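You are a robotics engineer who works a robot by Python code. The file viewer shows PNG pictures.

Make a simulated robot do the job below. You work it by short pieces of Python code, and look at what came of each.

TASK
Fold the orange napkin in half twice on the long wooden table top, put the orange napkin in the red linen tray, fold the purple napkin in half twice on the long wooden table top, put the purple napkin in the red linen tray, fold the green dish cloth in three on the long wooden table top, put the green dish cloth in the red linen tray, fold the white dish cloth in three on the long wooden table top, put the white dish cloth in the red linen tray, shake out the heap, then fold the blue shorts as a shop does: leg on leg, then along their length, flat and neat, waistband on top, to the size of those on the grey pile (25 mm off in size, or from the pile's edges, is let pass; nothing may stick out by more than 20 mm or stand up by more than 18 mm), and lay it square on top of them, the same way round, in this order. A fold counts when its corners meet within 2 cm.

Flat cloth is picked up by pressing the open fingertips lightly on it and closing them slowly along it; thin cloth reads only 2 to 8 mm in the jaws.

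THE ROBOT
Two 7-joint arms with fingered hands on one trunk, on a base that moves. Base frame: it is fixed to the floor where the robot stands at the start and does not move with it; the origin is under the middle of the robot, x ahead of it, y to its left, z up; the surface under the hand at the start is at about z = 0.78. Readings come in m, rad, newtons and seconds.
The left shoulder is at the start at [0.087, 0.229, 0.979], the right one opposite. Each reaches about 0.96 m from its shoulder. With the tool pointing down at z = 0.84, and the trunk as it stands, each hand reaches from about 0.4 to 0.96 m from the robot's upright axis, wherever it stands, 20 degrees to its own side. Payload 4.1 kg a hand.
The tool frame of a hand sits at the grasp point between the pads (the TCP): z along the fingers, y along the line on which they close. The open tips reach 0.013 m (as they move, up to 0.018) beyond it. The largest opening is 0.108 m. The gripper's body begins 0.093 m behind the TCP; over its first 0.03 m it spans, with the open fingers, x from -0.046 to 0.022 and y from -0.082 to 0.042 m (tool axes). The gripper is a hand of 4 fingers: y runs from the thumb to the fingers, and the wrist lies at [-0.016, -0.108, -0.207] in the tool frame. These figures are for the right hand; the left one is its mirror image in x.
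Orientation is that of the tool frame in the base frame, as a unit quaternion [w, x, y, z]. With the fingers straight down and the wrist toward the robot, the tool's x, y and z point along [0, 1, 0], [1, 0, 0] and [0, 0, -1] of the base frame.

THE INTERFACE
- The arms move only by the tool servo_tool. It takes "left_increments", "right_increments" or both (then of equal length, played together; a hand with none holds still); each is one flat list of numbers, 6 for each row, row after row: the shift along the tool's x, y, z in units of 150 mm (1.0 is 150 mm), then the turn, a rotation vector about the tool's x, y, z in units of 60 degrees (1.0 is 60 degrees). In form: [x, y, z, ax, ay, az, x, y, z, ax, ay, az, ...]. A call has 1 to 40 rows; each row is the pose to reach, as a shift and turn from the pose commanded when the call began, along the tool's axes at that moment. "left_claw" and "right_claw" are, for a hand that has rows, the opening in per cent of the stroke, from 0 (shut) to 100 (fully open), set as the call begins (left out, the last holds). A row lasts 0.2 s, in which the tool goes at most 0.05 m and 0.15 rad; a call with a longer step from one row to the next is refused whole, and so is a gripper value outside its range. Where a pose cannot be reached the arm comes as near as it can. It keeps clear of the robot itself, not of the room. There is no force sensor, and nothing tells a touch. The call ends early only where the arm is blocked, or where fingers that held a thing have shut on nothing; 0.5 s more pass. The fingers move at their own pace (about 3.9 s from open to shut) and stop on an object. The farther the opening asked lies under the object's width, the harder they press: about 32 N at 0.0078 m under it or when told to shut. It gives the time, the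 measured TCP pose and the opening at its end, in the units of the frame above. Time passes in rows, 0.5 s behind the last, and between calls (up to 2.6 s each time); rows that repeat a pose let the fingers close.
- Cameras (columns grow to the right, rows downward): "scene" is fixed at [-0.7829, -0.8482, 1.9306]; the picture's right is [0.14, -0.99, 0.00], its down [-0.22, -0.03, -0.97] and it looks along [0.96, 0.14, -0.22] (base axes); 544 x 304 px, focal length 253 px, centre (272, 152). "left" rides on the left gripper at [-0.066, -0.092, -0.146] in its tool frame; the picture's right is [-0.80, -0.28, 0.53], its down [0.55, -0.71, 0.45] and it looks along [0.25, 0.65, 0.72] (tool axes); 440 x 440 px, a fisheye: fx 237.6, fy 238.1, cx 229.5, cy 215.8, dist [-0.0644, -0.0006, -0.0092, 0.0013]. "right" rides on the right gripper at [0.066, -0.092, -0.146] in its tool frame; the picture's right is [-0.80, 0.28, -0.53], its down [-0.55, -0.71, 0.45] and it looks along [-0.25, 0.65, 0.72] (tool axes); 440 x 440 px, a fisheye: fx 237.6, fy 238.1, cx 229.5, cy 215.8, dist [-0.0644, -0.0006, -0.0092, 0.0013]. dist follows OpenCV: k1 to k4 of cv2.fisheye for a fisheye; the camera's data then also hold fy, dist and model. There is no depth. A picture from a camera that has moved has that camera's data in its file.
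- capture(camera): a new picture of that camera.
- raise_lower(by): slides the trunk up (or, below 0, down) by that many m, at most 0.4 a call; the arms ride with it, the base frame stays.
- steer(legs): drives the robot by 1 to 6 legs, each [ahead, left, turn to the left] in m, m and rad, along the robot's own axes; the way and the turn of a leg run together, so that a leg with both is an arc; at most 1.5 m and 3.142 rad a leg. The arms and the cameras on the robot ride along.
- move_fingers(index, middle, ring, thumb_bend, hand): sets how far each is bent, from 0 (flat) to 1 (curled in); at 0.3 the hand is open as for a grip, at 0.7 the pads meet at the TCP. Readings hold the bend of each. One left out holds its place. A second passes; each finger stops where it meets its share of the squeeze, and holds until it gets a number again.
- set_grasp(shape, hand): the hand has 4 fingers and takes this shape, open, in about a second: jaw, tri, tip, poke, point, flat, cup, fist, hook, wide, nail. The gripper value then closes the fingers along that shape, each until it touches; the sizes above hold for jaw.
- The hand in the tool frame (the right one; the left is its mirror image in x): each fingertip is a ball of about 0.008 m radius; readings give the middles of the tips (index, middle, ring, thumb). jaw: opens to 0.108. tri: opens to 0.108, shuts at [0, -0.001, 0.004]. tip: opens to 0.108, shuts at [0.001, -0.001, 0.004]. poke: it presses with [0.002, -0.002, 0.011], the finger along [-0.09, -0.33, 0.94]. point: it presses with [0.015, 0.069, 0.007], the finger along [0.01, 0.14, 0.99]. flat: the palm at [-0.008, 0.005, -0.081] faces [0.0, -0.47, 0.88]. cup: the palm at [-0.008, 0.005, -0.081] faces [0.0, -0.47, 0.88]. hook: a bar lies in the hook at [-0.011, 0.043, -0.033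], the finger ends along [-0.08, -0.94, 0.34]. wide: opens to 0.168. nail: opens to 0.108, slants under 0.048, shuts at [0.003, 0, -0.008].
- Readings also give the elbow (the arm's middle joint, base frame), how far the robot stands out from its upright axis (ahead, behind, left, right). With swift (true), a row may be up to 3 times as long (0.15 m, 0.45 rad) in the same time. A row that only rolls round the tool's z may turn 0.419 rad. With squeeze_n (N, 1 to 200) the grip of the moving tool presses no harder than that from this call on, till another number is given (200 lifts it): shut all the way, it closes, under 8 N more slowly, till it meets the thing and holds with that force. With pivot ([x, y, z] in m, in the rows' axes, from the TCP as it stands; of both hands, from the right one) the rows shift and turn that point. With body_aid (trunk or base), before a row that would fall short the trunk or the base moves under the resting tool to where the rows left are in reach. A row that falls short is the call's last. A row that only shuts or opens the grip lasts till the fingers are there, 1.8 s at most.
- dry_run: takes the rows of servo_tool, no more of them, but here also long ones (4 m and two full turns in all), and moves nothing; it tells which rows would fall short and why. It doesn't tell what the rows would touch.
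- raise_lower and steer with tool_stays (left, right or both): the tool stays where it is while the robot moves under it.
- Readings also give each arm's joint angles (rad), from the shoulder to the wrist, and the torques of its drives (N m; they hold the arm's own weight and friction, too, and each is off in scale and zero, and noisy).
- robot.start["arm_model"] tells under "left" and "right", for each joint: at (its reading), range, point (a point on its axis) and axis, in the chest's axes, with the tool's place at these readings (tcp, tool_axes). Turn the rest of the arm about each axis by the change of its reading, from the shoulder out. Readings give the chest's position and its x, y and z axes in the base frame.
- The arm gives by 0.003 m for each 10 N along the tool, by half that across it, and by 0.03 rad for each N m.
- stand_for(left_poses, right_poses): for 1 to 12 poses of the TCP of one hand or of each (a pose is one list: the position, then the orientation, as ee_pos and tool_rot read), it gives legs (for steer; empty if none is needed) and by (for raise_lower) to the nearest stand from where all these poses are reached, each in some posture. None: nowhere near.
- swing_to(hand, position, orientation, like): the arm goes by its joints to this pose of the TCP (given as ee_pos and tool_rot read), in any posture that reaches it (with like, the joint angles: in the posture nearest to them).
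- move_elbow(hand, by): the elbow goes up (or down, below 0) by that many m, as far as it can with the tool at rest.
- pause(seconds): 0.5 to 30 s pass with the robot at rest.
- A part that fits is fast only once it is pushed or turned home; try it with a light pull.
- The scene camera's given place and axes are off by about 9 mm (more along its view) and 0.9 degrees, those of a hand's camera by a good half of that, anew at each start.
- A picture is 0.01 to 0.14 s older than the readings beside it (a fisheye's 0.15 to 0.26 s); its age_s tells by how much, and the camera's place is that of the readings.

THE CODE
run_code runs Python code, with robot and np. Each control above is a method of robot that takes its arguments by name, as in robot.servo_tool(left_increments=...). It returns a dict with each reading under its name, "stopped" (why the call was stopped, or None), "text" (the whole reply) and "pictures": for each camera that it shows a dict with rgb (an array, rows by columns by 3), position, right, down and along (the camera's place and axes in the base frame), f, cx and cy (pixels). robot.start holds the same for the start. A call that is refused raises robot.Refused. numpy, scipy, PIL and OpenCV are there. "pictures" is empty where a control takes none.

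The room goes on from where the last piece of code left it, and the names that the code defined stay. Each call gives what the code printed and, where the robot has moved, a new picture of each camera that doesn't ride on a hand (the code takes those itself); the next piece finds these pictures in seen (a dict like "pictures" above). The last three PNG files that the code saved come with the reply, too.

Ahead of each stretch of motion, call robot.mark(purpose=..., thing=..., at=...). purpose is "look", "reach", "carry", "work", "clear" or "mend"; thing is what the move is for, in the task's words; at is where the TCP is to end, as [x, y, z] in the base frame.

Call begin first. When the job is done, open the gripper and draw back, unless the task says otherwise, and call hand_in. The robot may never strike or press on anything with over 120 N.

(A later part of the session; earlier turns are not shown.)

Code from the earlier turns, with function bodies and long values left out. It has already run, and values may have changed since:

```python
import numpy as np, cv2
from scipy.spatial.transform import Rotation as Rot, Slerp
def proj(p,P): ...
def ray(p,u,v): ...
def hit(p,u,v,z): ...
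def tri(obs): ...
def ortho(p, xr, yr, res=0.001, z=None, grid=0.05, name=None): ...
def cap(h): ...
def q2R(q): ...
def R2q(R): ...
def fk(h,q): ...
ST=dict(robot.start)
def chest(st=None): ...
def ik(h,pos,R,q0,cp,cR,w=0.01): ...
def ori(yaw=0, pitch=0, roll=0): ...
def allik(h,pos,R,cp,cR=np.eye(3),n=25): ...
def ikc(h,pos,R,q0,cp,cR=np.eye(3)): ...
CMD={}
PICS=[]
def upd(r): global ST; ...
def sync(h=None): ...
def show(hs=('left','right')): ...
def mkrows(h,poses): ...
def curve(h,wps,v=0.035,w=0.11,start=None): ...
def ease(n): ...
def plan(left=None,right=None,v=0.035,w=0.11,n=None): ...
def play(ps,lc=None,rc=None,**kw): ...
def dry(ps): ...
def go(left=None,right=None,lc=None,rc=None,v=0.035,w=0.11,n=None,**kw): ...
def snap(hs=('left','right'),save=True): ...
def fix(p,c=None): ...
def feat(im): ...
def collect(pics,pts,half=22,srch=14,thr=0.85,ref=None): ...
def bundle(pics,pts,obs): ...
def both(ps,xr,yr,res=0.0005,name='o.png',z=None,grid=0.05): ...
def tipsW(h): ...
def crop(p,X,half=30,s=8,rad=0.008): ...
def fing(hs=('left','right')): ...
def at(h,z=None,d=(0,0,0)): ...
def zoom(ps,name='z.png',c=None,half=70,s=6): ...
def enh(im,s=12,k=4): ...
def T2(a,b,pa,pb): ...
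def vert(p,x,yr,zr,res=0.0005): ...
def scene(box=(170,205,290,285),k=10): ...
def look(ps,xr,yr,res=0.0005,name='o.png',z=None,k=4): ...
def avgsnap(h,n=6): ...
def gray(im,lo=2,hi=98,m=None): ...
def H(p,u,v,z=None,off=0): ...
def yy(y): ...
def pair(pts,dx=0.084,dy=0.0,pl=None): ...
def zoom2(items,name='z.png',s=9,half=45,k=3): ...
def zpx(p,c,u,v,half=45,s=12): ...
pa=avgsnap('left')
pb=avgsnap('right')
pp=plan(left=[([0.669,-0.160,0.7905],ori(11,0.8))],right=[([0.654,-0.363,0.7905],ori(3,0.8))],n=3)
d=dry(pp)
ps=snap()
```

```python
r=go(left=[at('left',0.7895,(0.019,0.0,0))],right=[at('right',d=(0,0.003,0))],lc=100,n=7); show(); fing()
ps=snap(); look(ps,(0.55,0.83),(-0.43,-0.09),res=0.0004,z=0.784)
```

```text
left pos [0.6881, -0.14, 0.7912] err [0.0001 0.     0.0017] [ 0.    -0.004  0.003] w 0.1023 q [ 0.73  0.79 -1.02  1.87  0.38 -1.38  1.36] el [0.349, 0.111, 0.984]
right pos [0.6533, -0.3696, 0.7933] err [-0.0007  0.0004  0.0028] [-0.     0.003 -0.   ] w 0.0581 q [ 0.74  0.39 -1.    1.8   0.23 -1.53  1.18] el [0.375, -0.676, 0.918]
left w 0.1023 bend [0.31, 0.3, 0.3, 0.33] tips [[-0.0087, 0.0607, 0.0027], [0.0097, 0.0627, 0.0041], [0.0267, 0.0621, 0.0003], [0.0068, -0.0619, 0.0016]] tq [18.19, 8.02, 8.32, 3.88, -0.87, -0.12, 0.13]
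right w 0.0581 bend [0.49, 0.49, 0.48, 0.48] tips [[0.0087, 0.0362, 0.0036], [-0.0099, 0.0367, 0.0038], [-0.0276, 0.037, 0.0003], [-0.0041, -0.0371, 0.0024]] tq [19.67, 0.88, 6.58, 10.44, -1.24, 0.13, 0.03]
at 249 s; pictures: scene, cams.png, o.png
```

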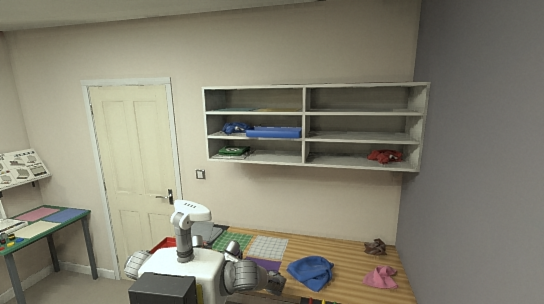

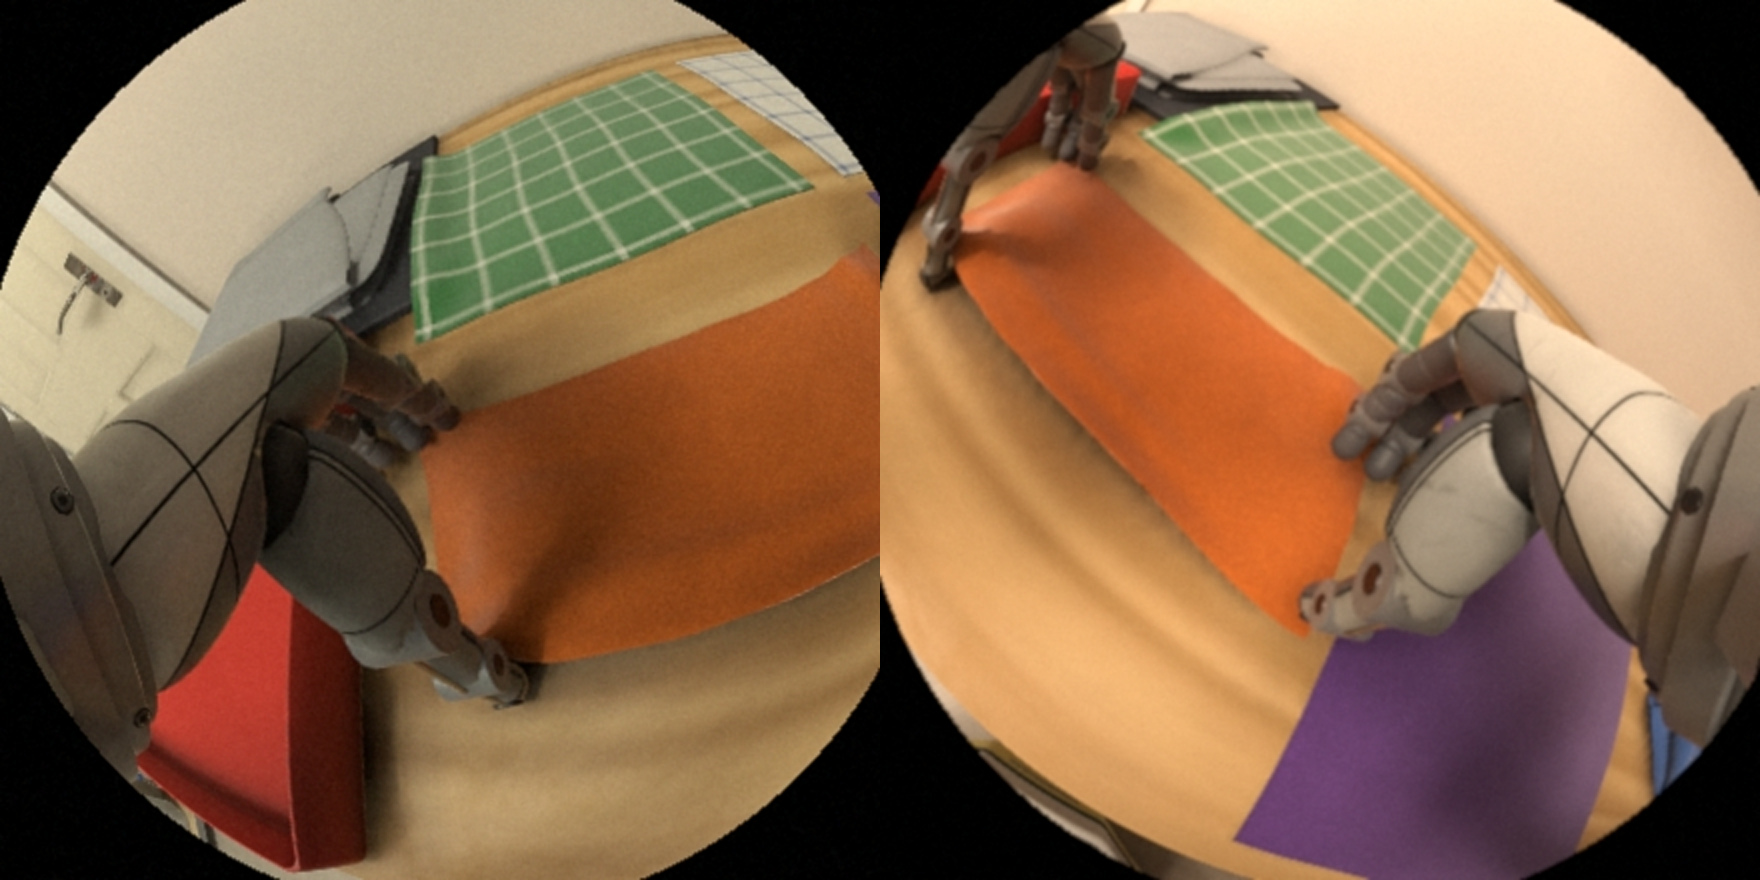

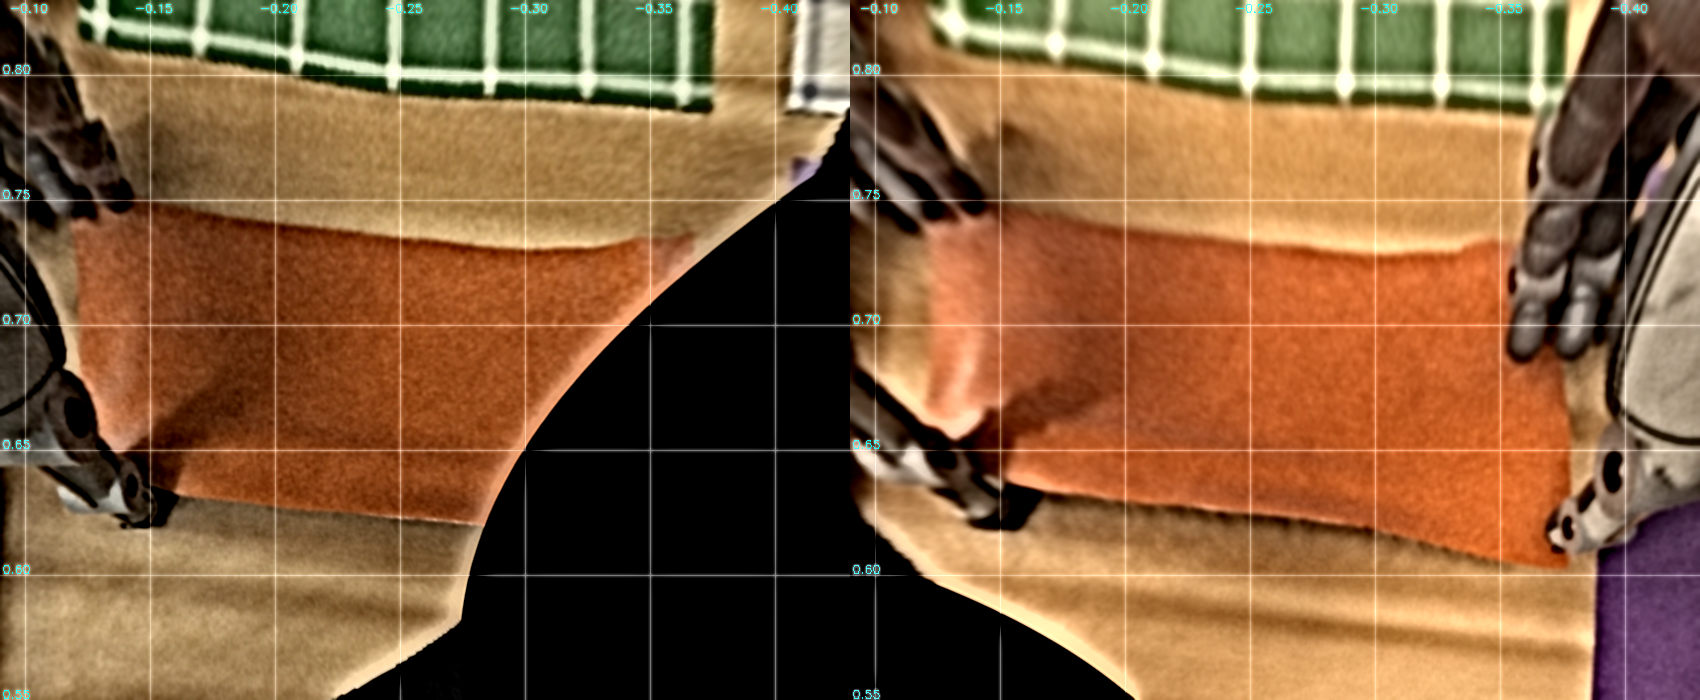

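```python
robot.mark(purpose='mend',thing='orange napkin',at=[0.72,-0.30,0.87])
pp=plan(left=[at('left',0.82),([0.70,-0.19,0.87],ori(-25,0.8)),([0.715,-0.27,0.88],ori(-50,0.8))],
        right=[at('right',0.82),([0.68,-0.41,0.86],ori(45,15)),([0.735,-0.41,0.845],ori(85,42))],w=0.12)
d=dry(pp)
if d['text'].startswith('every'):
    r=play(pp,lc=30,rc=12); show()
    ps=snap(); pa=avgsnap('left'); pb=avgsnap('right'); look([pa,pb],(0.55,0.83),(-0.43,-0.09),res=0.0004,z=0.784)
    zoom2([(pb,(0.70,-0.375,0.785)),(pa,(0.70,-0.36,0.785))],half=50,s=8)
```

```text
every row is in reach
left fingertips at the last pose, as now bent (base frame): [[0.748, -0.322, 0.878], [0.764, -0.312, 0.877], [0.777, -0.299, 0.881], [0.681, -0.218, 0.878]]
right fingertips at the last pose, as now bent (base frame): [[0.729, -0.379, 0.867], [0.746, -0.381, 0.866], [0.765, -0.385, 0.87], [0.737, -0.435, 0.818]]
left pos [0.7154, -0.2706, 0.8801] err [ 0.0004 -0.0006  0.0001] [-0.001  0.     0.007] w 0.0296 q [ 1.06  0.79 -1.07  1.76  1.1  -0.96  0.31] el [0.421, 0.08, 1.075]
right pos [0.7351, -0.4101, 0.8449] err [ 0.0001 -0.0001 -0.0001] [ 0.004 -0.001 -0.005] w 0.0122 q [ 0.85  0.56 -0.6   1.12  2.21 -1.07 -1.38] el [0.405, -0.734, 0.986]
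at 253 s; pictures: scene, cams.png, o.png, z.png
```

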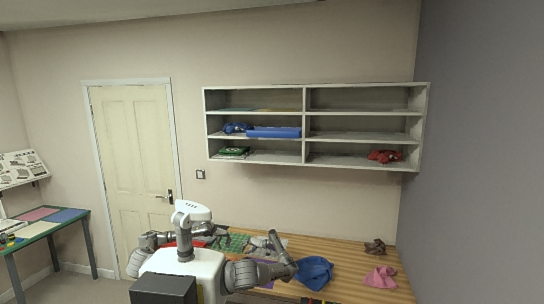

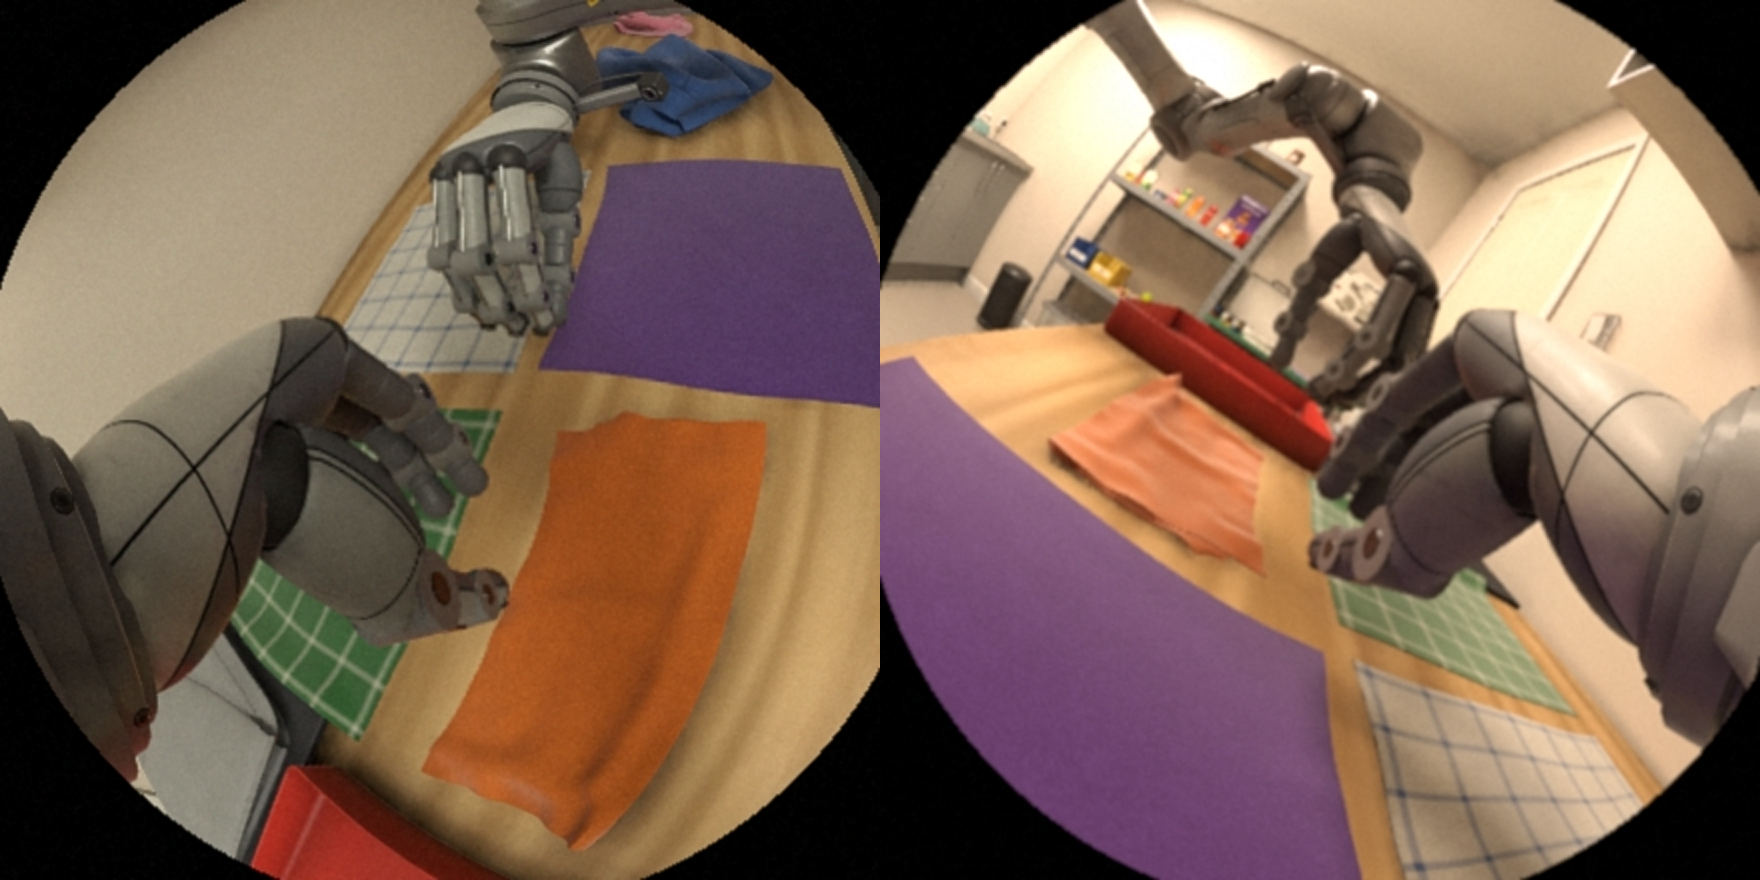

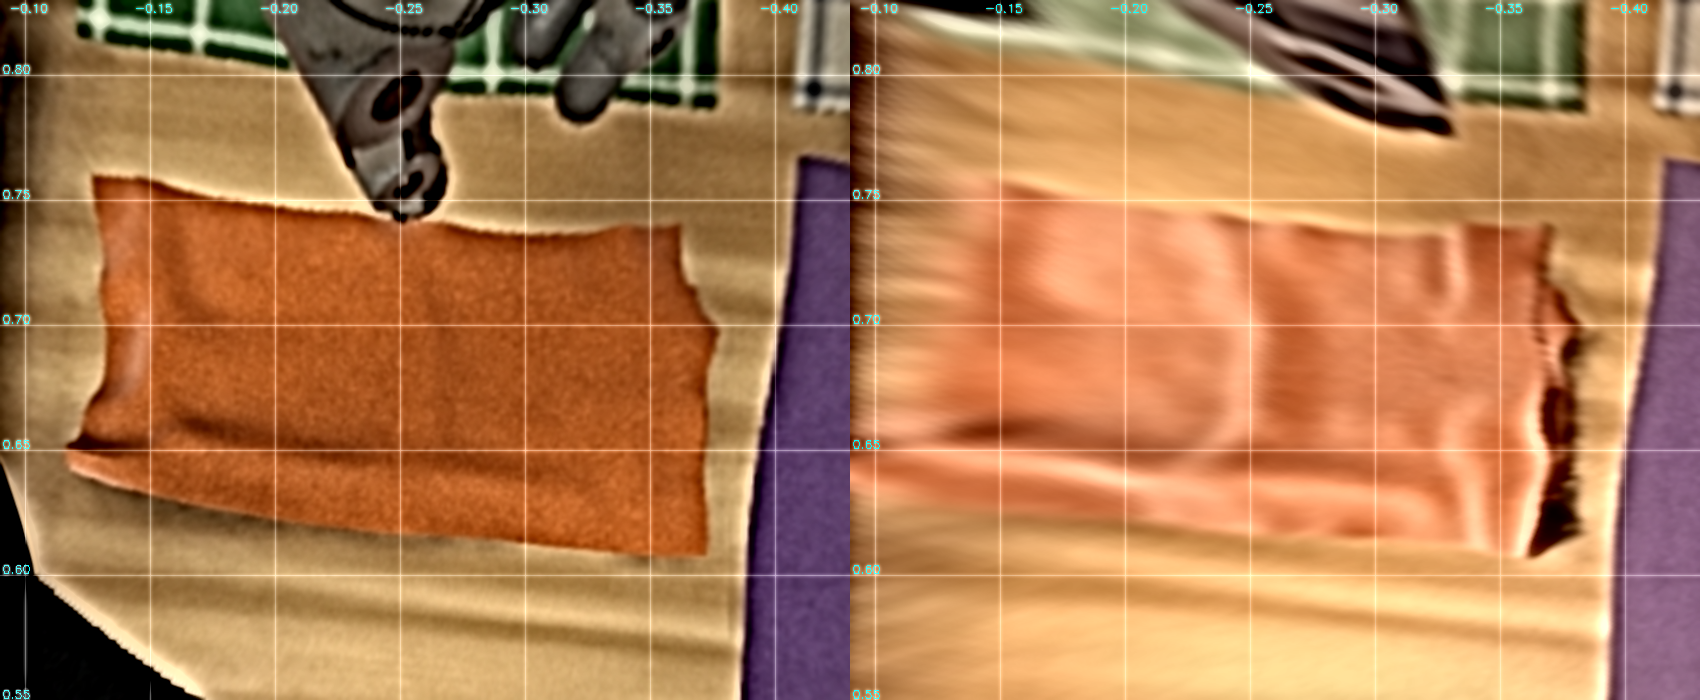

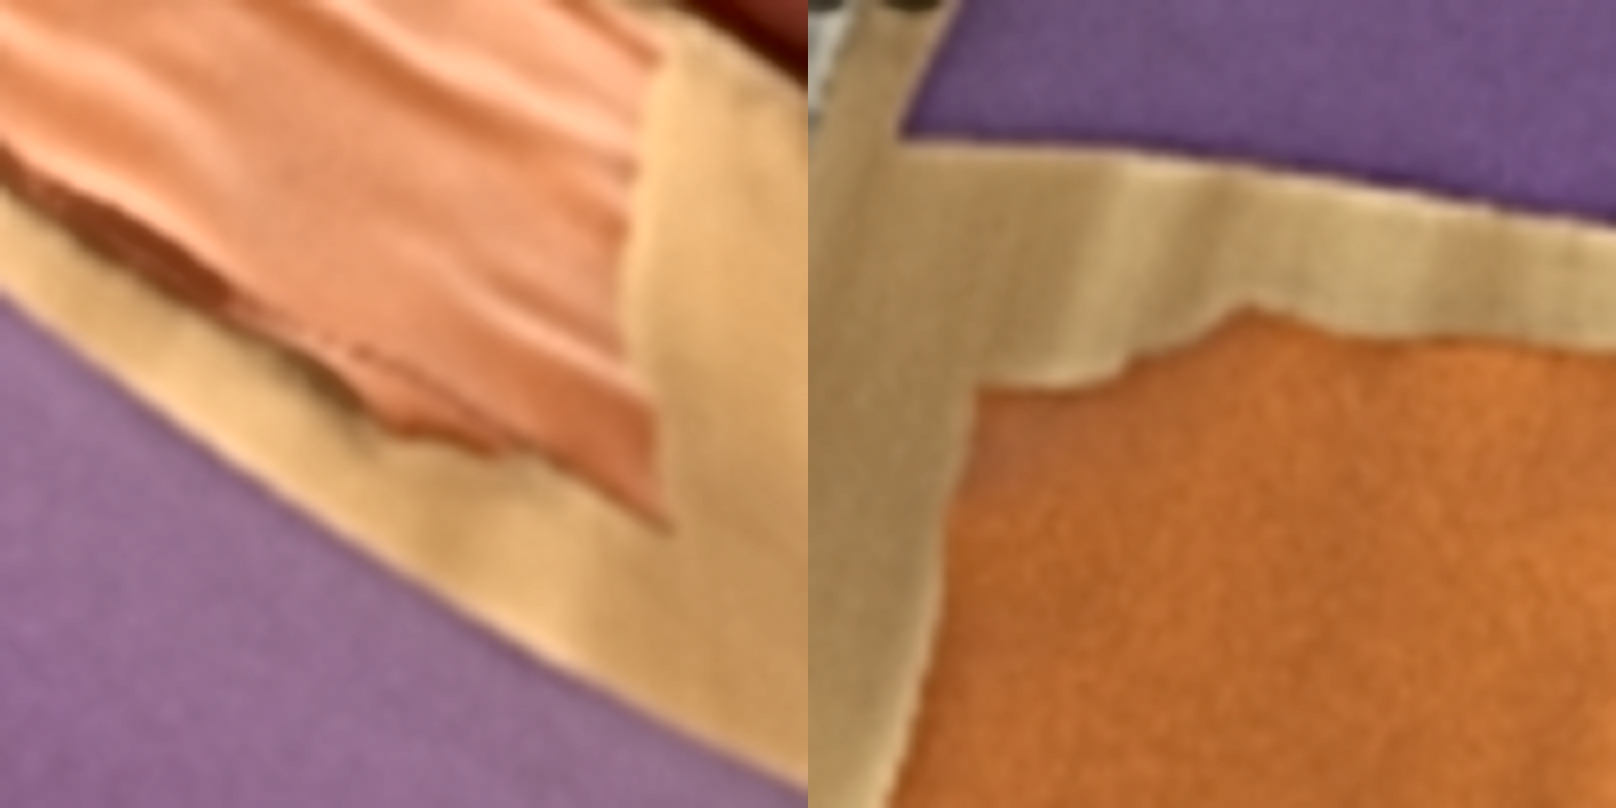

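```python
zoom2([(pa,(0.73,-0.135,0.785)),(pa,(0.66,-0.135,0.785))],half=40,s=10,k=5)
```

```text
at 253 s; pictures: z.png
```

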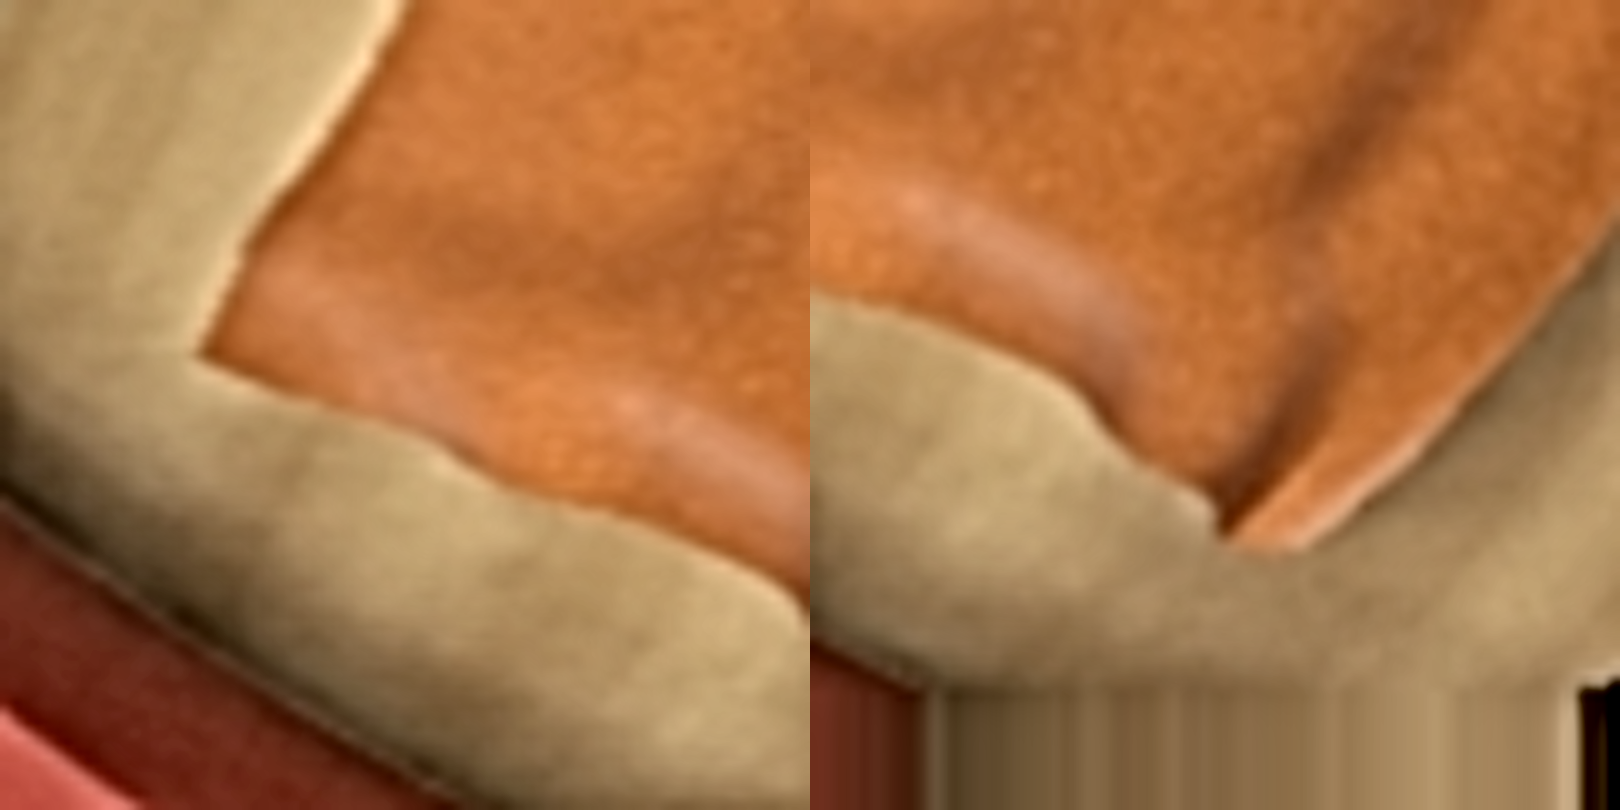

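```python
robot.mark(purpose='mend',thing='orange napkin',at=[0.703,-0.346,0.792])
pp=plan(left=[([0.72,-0.19,0.87],ori(-25,0.5)),([0.722,-0.146,0.83],ori(0,0.2)),([0.722,-0.147,0.801],ori(0,0.2))],
        right=[([0.715,-0.385,0.85],ori(45,18)),([0.703,-0.352,0.825],ori(4,1)),([0.703,-0.346,0.801],ori(0,0.2))],w=0.12)
d=dry(pp)
if d['text'].startswith('every'):
    r=play(pp,lc=43,rc=43); show(); fing()
    ps=snap(); look(ps,(0.55,0.83),(-0.43,-0.09),res=0.0004,z=0.784)
def tipsw(h):
    return np.array(ST[h+'_ee_pos'])+q2R(ST[h+'_tool_rot']).apply(np.array(ST[h+'_fingertips']))
for h in ('left','right'): print(np.round(tipsw(h),4))
```

```text
every row is in reach
left fingertips at the last pose, as now bent (base frame): [[0.745, -0.155, 0.796], [0.746, -0.137, 0.796], [0.747, -0.12, 0.801], [0.698, -0.145, 0.798]]
right fingertips at the last pose, as now bent (base frame): [[0.717, -0.337, 0.797], [0.717, -0.355, 0.797], [0.718, -0.373, 0.8], [0.688, -0.345, 0.797]]
left pos [0.722, -0.1467, 0.8004] err [ 0.      0.0003 -0.0006] [-0.007  0.008  0.003] w 0.0428 q [ 0.8   0.8  -1.02  1.77  0.52 -1.21  1.14] el [0.366, 0.108, 1.005]
right pos [0.7029, -0.3451, 0.8009] err [-0.0001  0.0009 -0.0001] [ 0.007 -0.001 -0.003] w 0.0462 q [ 0.86  0.32 -1.01  1.61  0.29 -1.48  1.22] el [0.406, -0.642, 0.945]
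left w 0.0428 bend [0.53, 0.53, 0.53, 0.54] tips [[-0.0074, 0.0314, 0.0053], [0.0103, 0.0312, 0.0053], [0.0275, 0.0317, -0.0006], [0.0032, -0.0313, 0.0028]] tq [21.99, 8.75, 9.7, 5.26, -1.37, 0.46, 0.1]
right w 0.0462 bend [0.53, 0.53, 0.53, 0.52] tips [[0.008, 0.031, 0.0047], [-0.0102, 0.0308, 0.0046], [-0.0278, 0.032, 0.001], [-0.0024, -0.0312, 0.0026]] tq [24.59, 1.44, 8.46, 11.5, -2.35, 0.31, -0.01]
[[ 0.7534 -0.154   0.795 ]
 [ 0.7531 -0.1364  0.7949]
 [ 0.7536 -0.1191  0.8007]
 [ 0.6907 -0.1436  0.7977]]
[[ 0.7339 -0.3372  0.7964]
 [ 0.7337 -0.3554  0.7964]
 [ 0.7348 -0.373   0.7998]
 [ 0.6717 -0.3474  0.7982]]
at 257 s; pictures: scene, cams.png, o.png
```

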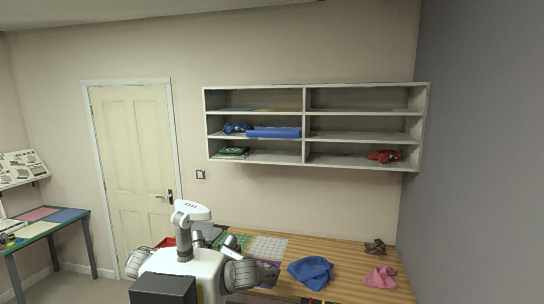

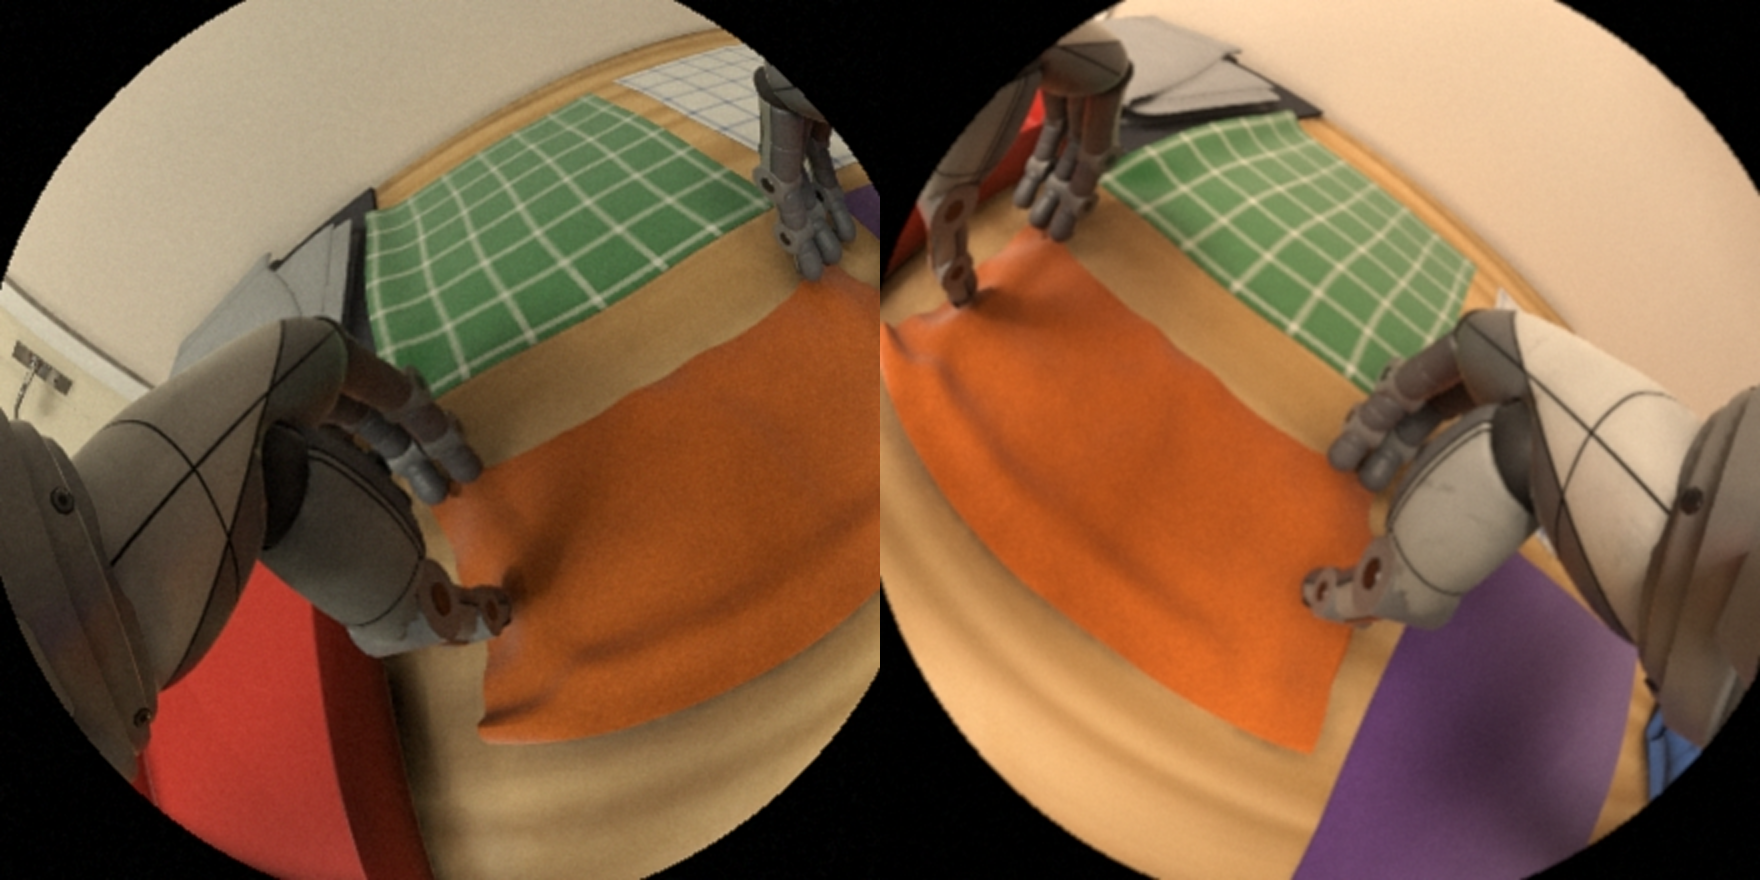

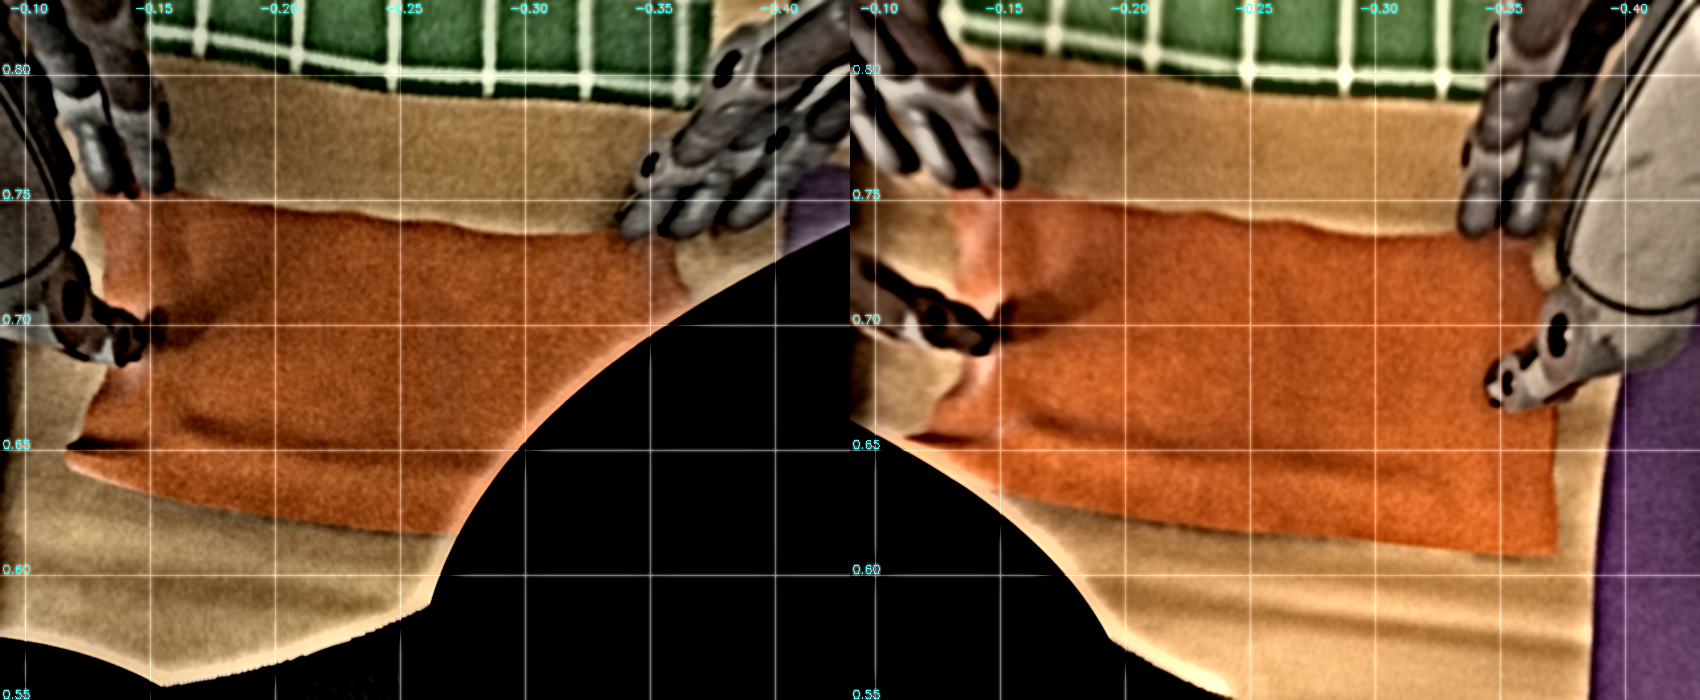

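```python
def lin(n,left=None,right=None):
    out={}
    for h,t in (('left',left),('right',right)):
        if t is None: continue
        p1,R1=(t if isinstance(t,tuple) else (t,CMD[h][1])); p0,R0=CMD[h]; rv=(R0.inv()*R1).as_rotvec()
        out[h]=[(p0+(np.array(p1,float)-p0)*(i+1)/n,R0*Rot.from_rotvec(rv*(i+1)/n)) for i in range(n)]
    return out
r=go(left=[(at('left',0.791,(-0.0015,0,0)),ori(0,1.3))],right=[(at('right',0.7905,(-0.0015,0,0)),ori(0,0.8))],n=2); show()
r=play(lin(4,left=at('left',d=(-0.009,0,0)),right=at('right',d=(-0.013,0,0))),lc=27,rc=21,squeeze_n=20); show(); fing()
for h in ('left','right'): print(np.round(tipsw(h),4))
ps=snap(); look(ps,(0.55,0.83),(-0.43,-0.09),res=0.0004,z=0.784)
```

```text
left pos [0.7199, -0.1463, 0.7935] err [-0.0006  0.0007  0.0025] [-0.004  0.007  0.003] w 0.0432 q [ 0.78  0.8  -1.02  1.76  0.48 -1.19  1.16] el [0.362, 0.108, 0.998]
right pos [0.701, -0.3442, 0.7932] err [-0.0005  0.0018  0.0027] [ 0.007  0.001 -0.003] w 0.0462 q [ 0.84  0.32 -1.02  1.6   0.27 -1.46  1.22] el [0.402, -0.641, 0.94]
left pos [0.7119, -0.147, 0.7911] err [0.0004 0.     0.0001] [-0.006  0.006  0.003] w 0.0207 q [ 0.76  0.8  -1.02  1.79  0.46 -1.2   1.17] el [0.357, 0.111, 0.995]
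right pos [0.6886, -0.3442, 0.7913] err [0.0001 0.0018 0.0008] [ 0.007  0.001 -0.003] w 0.0211 q [ 0.82  0.32 -1.02  1.64  0.25 -1.48  1.23] el [0.397, -0.645, 0.934]
left w 0.0207 bend [0.7, 0.66, 0.65, 0.63] tips [[-0.0078, 0.0114, 0.0024], [0.0104, 0.0157, 0.0011], [0.0274, 0.0143, 0.0], [-0.0018, -0.0069, 0.0]] tq [20.35, 8.42, 8.24, 4.59, -1.09, 0.15, 0.15]
right w 0.0211 bend [0.71, 0.67, 0.66, 0.63] tips [[0.0078, 0.0091, 0.0018], [-0.0104, 0.014, 0.0024], [-0.0275, 0.0136, 0.001], [0.002, -0.0073, -0.0009]] tq [22.72, -0.41, 7.58, 10.79, -2.07, 0.24, -0.08]
[[ 0.7234 -0.1548  0.7889]
 [ 0.7276 -0.1366  0.7902]
 [ 0.7261 -0.1196  0.7912]
 [ 0.705  -0.1488  0.791 ]]
[[ 0.6977 -0.3364  0.7897]
 [ 0.7026 -0.3546  0.789 ]
 [ 0.7021 -0.3717  0.7903]
 [ 0.6813 -0.3422  0.7921]]
at 259 s; pictures: scene, cams.png, o.png
```

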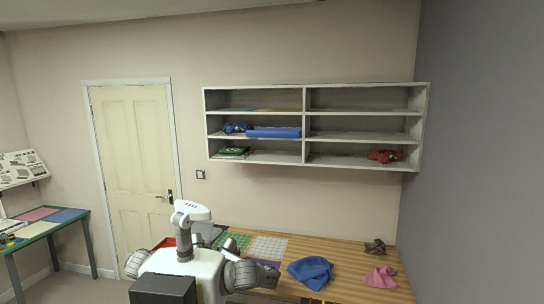

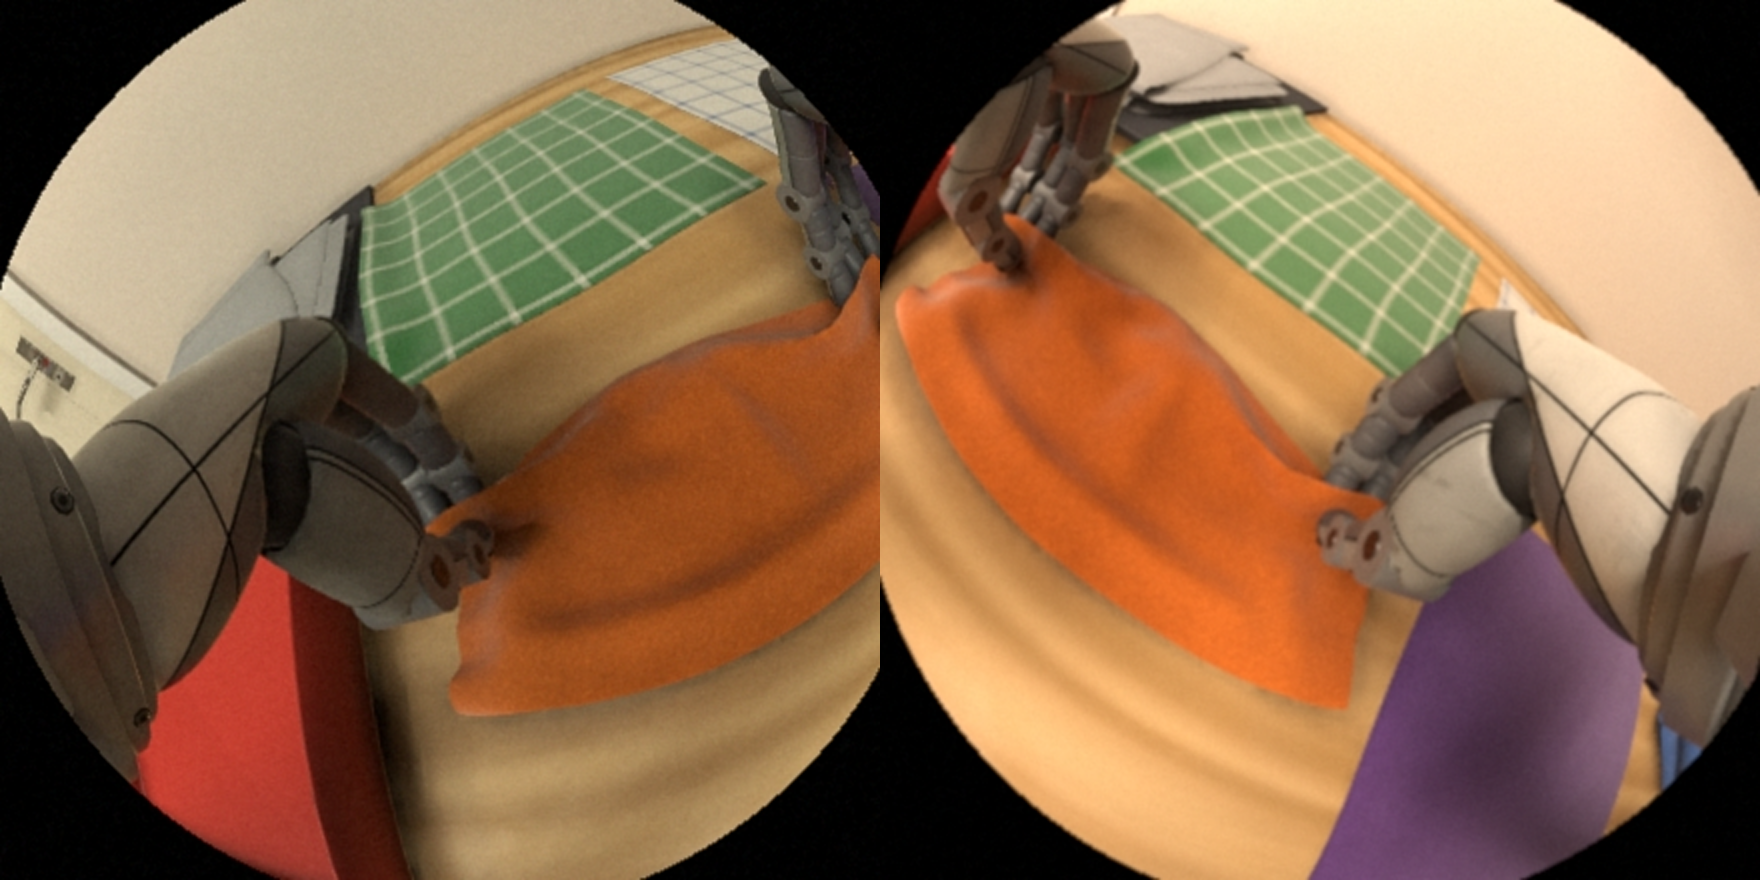

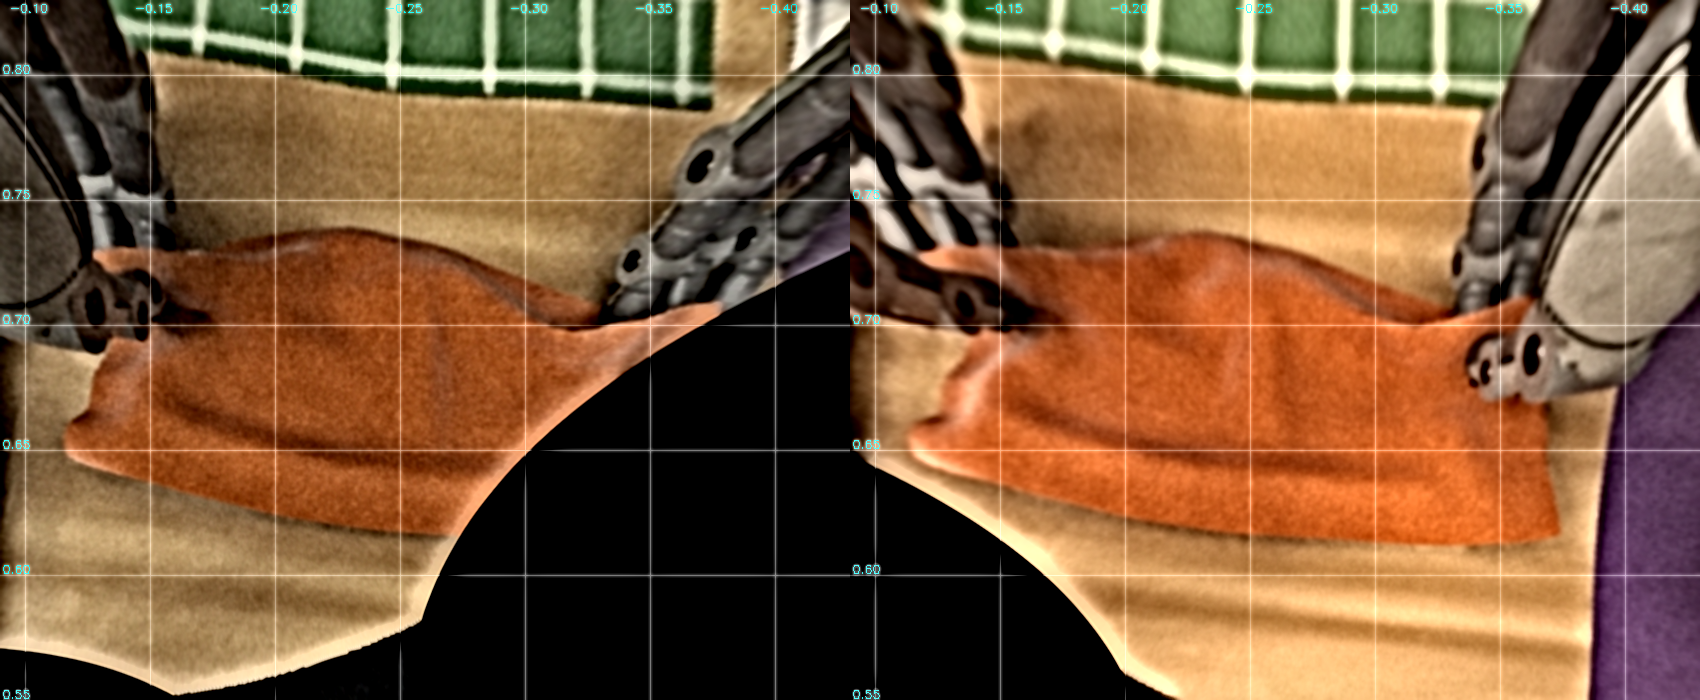

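```python
r=go(left=[at('left')],right=[at('right')],lc=0,rc=0,n=3,squeeze_n=20); fing()
r=go(left=[at('left',0.81,(-0.004,0,0)),at('left',0.835,(-0.035,0,0))],right=[at('right',0.81,(-0.002,0,0)),at('right',0.835,(-0.025,0,0))],v=0.018); show()
ps=snap(); look(ps,(0.55,0.83),(-0.43,-0.09),res=0.0004,z=0.784)
```

```text
left w 0.0065 bend [0.7, 0.69, 0.71, 0.68] tips [[-0.0104, 0.009, 0.003], [0.0088, 0.0096, 0.0031], [0.0268, 0.0066, -0.0005], [-0.0016, -0.0059, 0.0012]] tq [19.5, 6.85, 8.55, 4.92, -0.85, 0.14, 0.09]
right w 0.0044 bend [0.7, 0.7, 0.71, 0.67] tips [[0.0102, 0.0058, 0.0037], [-0.0104, 0.0071, 0.003], [-0.0282, 0.0037, -0.0002], [0.0015, -0.0078, 0.0021]] tq [21.8, 0.85, 7.0, 9.89, -0.98, 0.05, -0.15]
left pos [0.6765, -0.1461, 0.8343] err [ 0.      0.0009 -0.0007] [-0.003  0.006  0.003] w 0.0027 q [ 0.76  0.88 -1.    1.98  0.49 -1.32  1.22] el [0.3479, 0.134, 1.014]
right pos [0.6639, -0.345, 0.8352] err [0.0004 0.001  0.0002] [ 0.007  0.001 -0.003] w 0.0 q [ 0.83  0.34 -0.98  1.79  0.27 -1.63  1.23] el [0.399, -0.65, 0.939]
at 263 s; pictures: scene, cams.png, o.png
```

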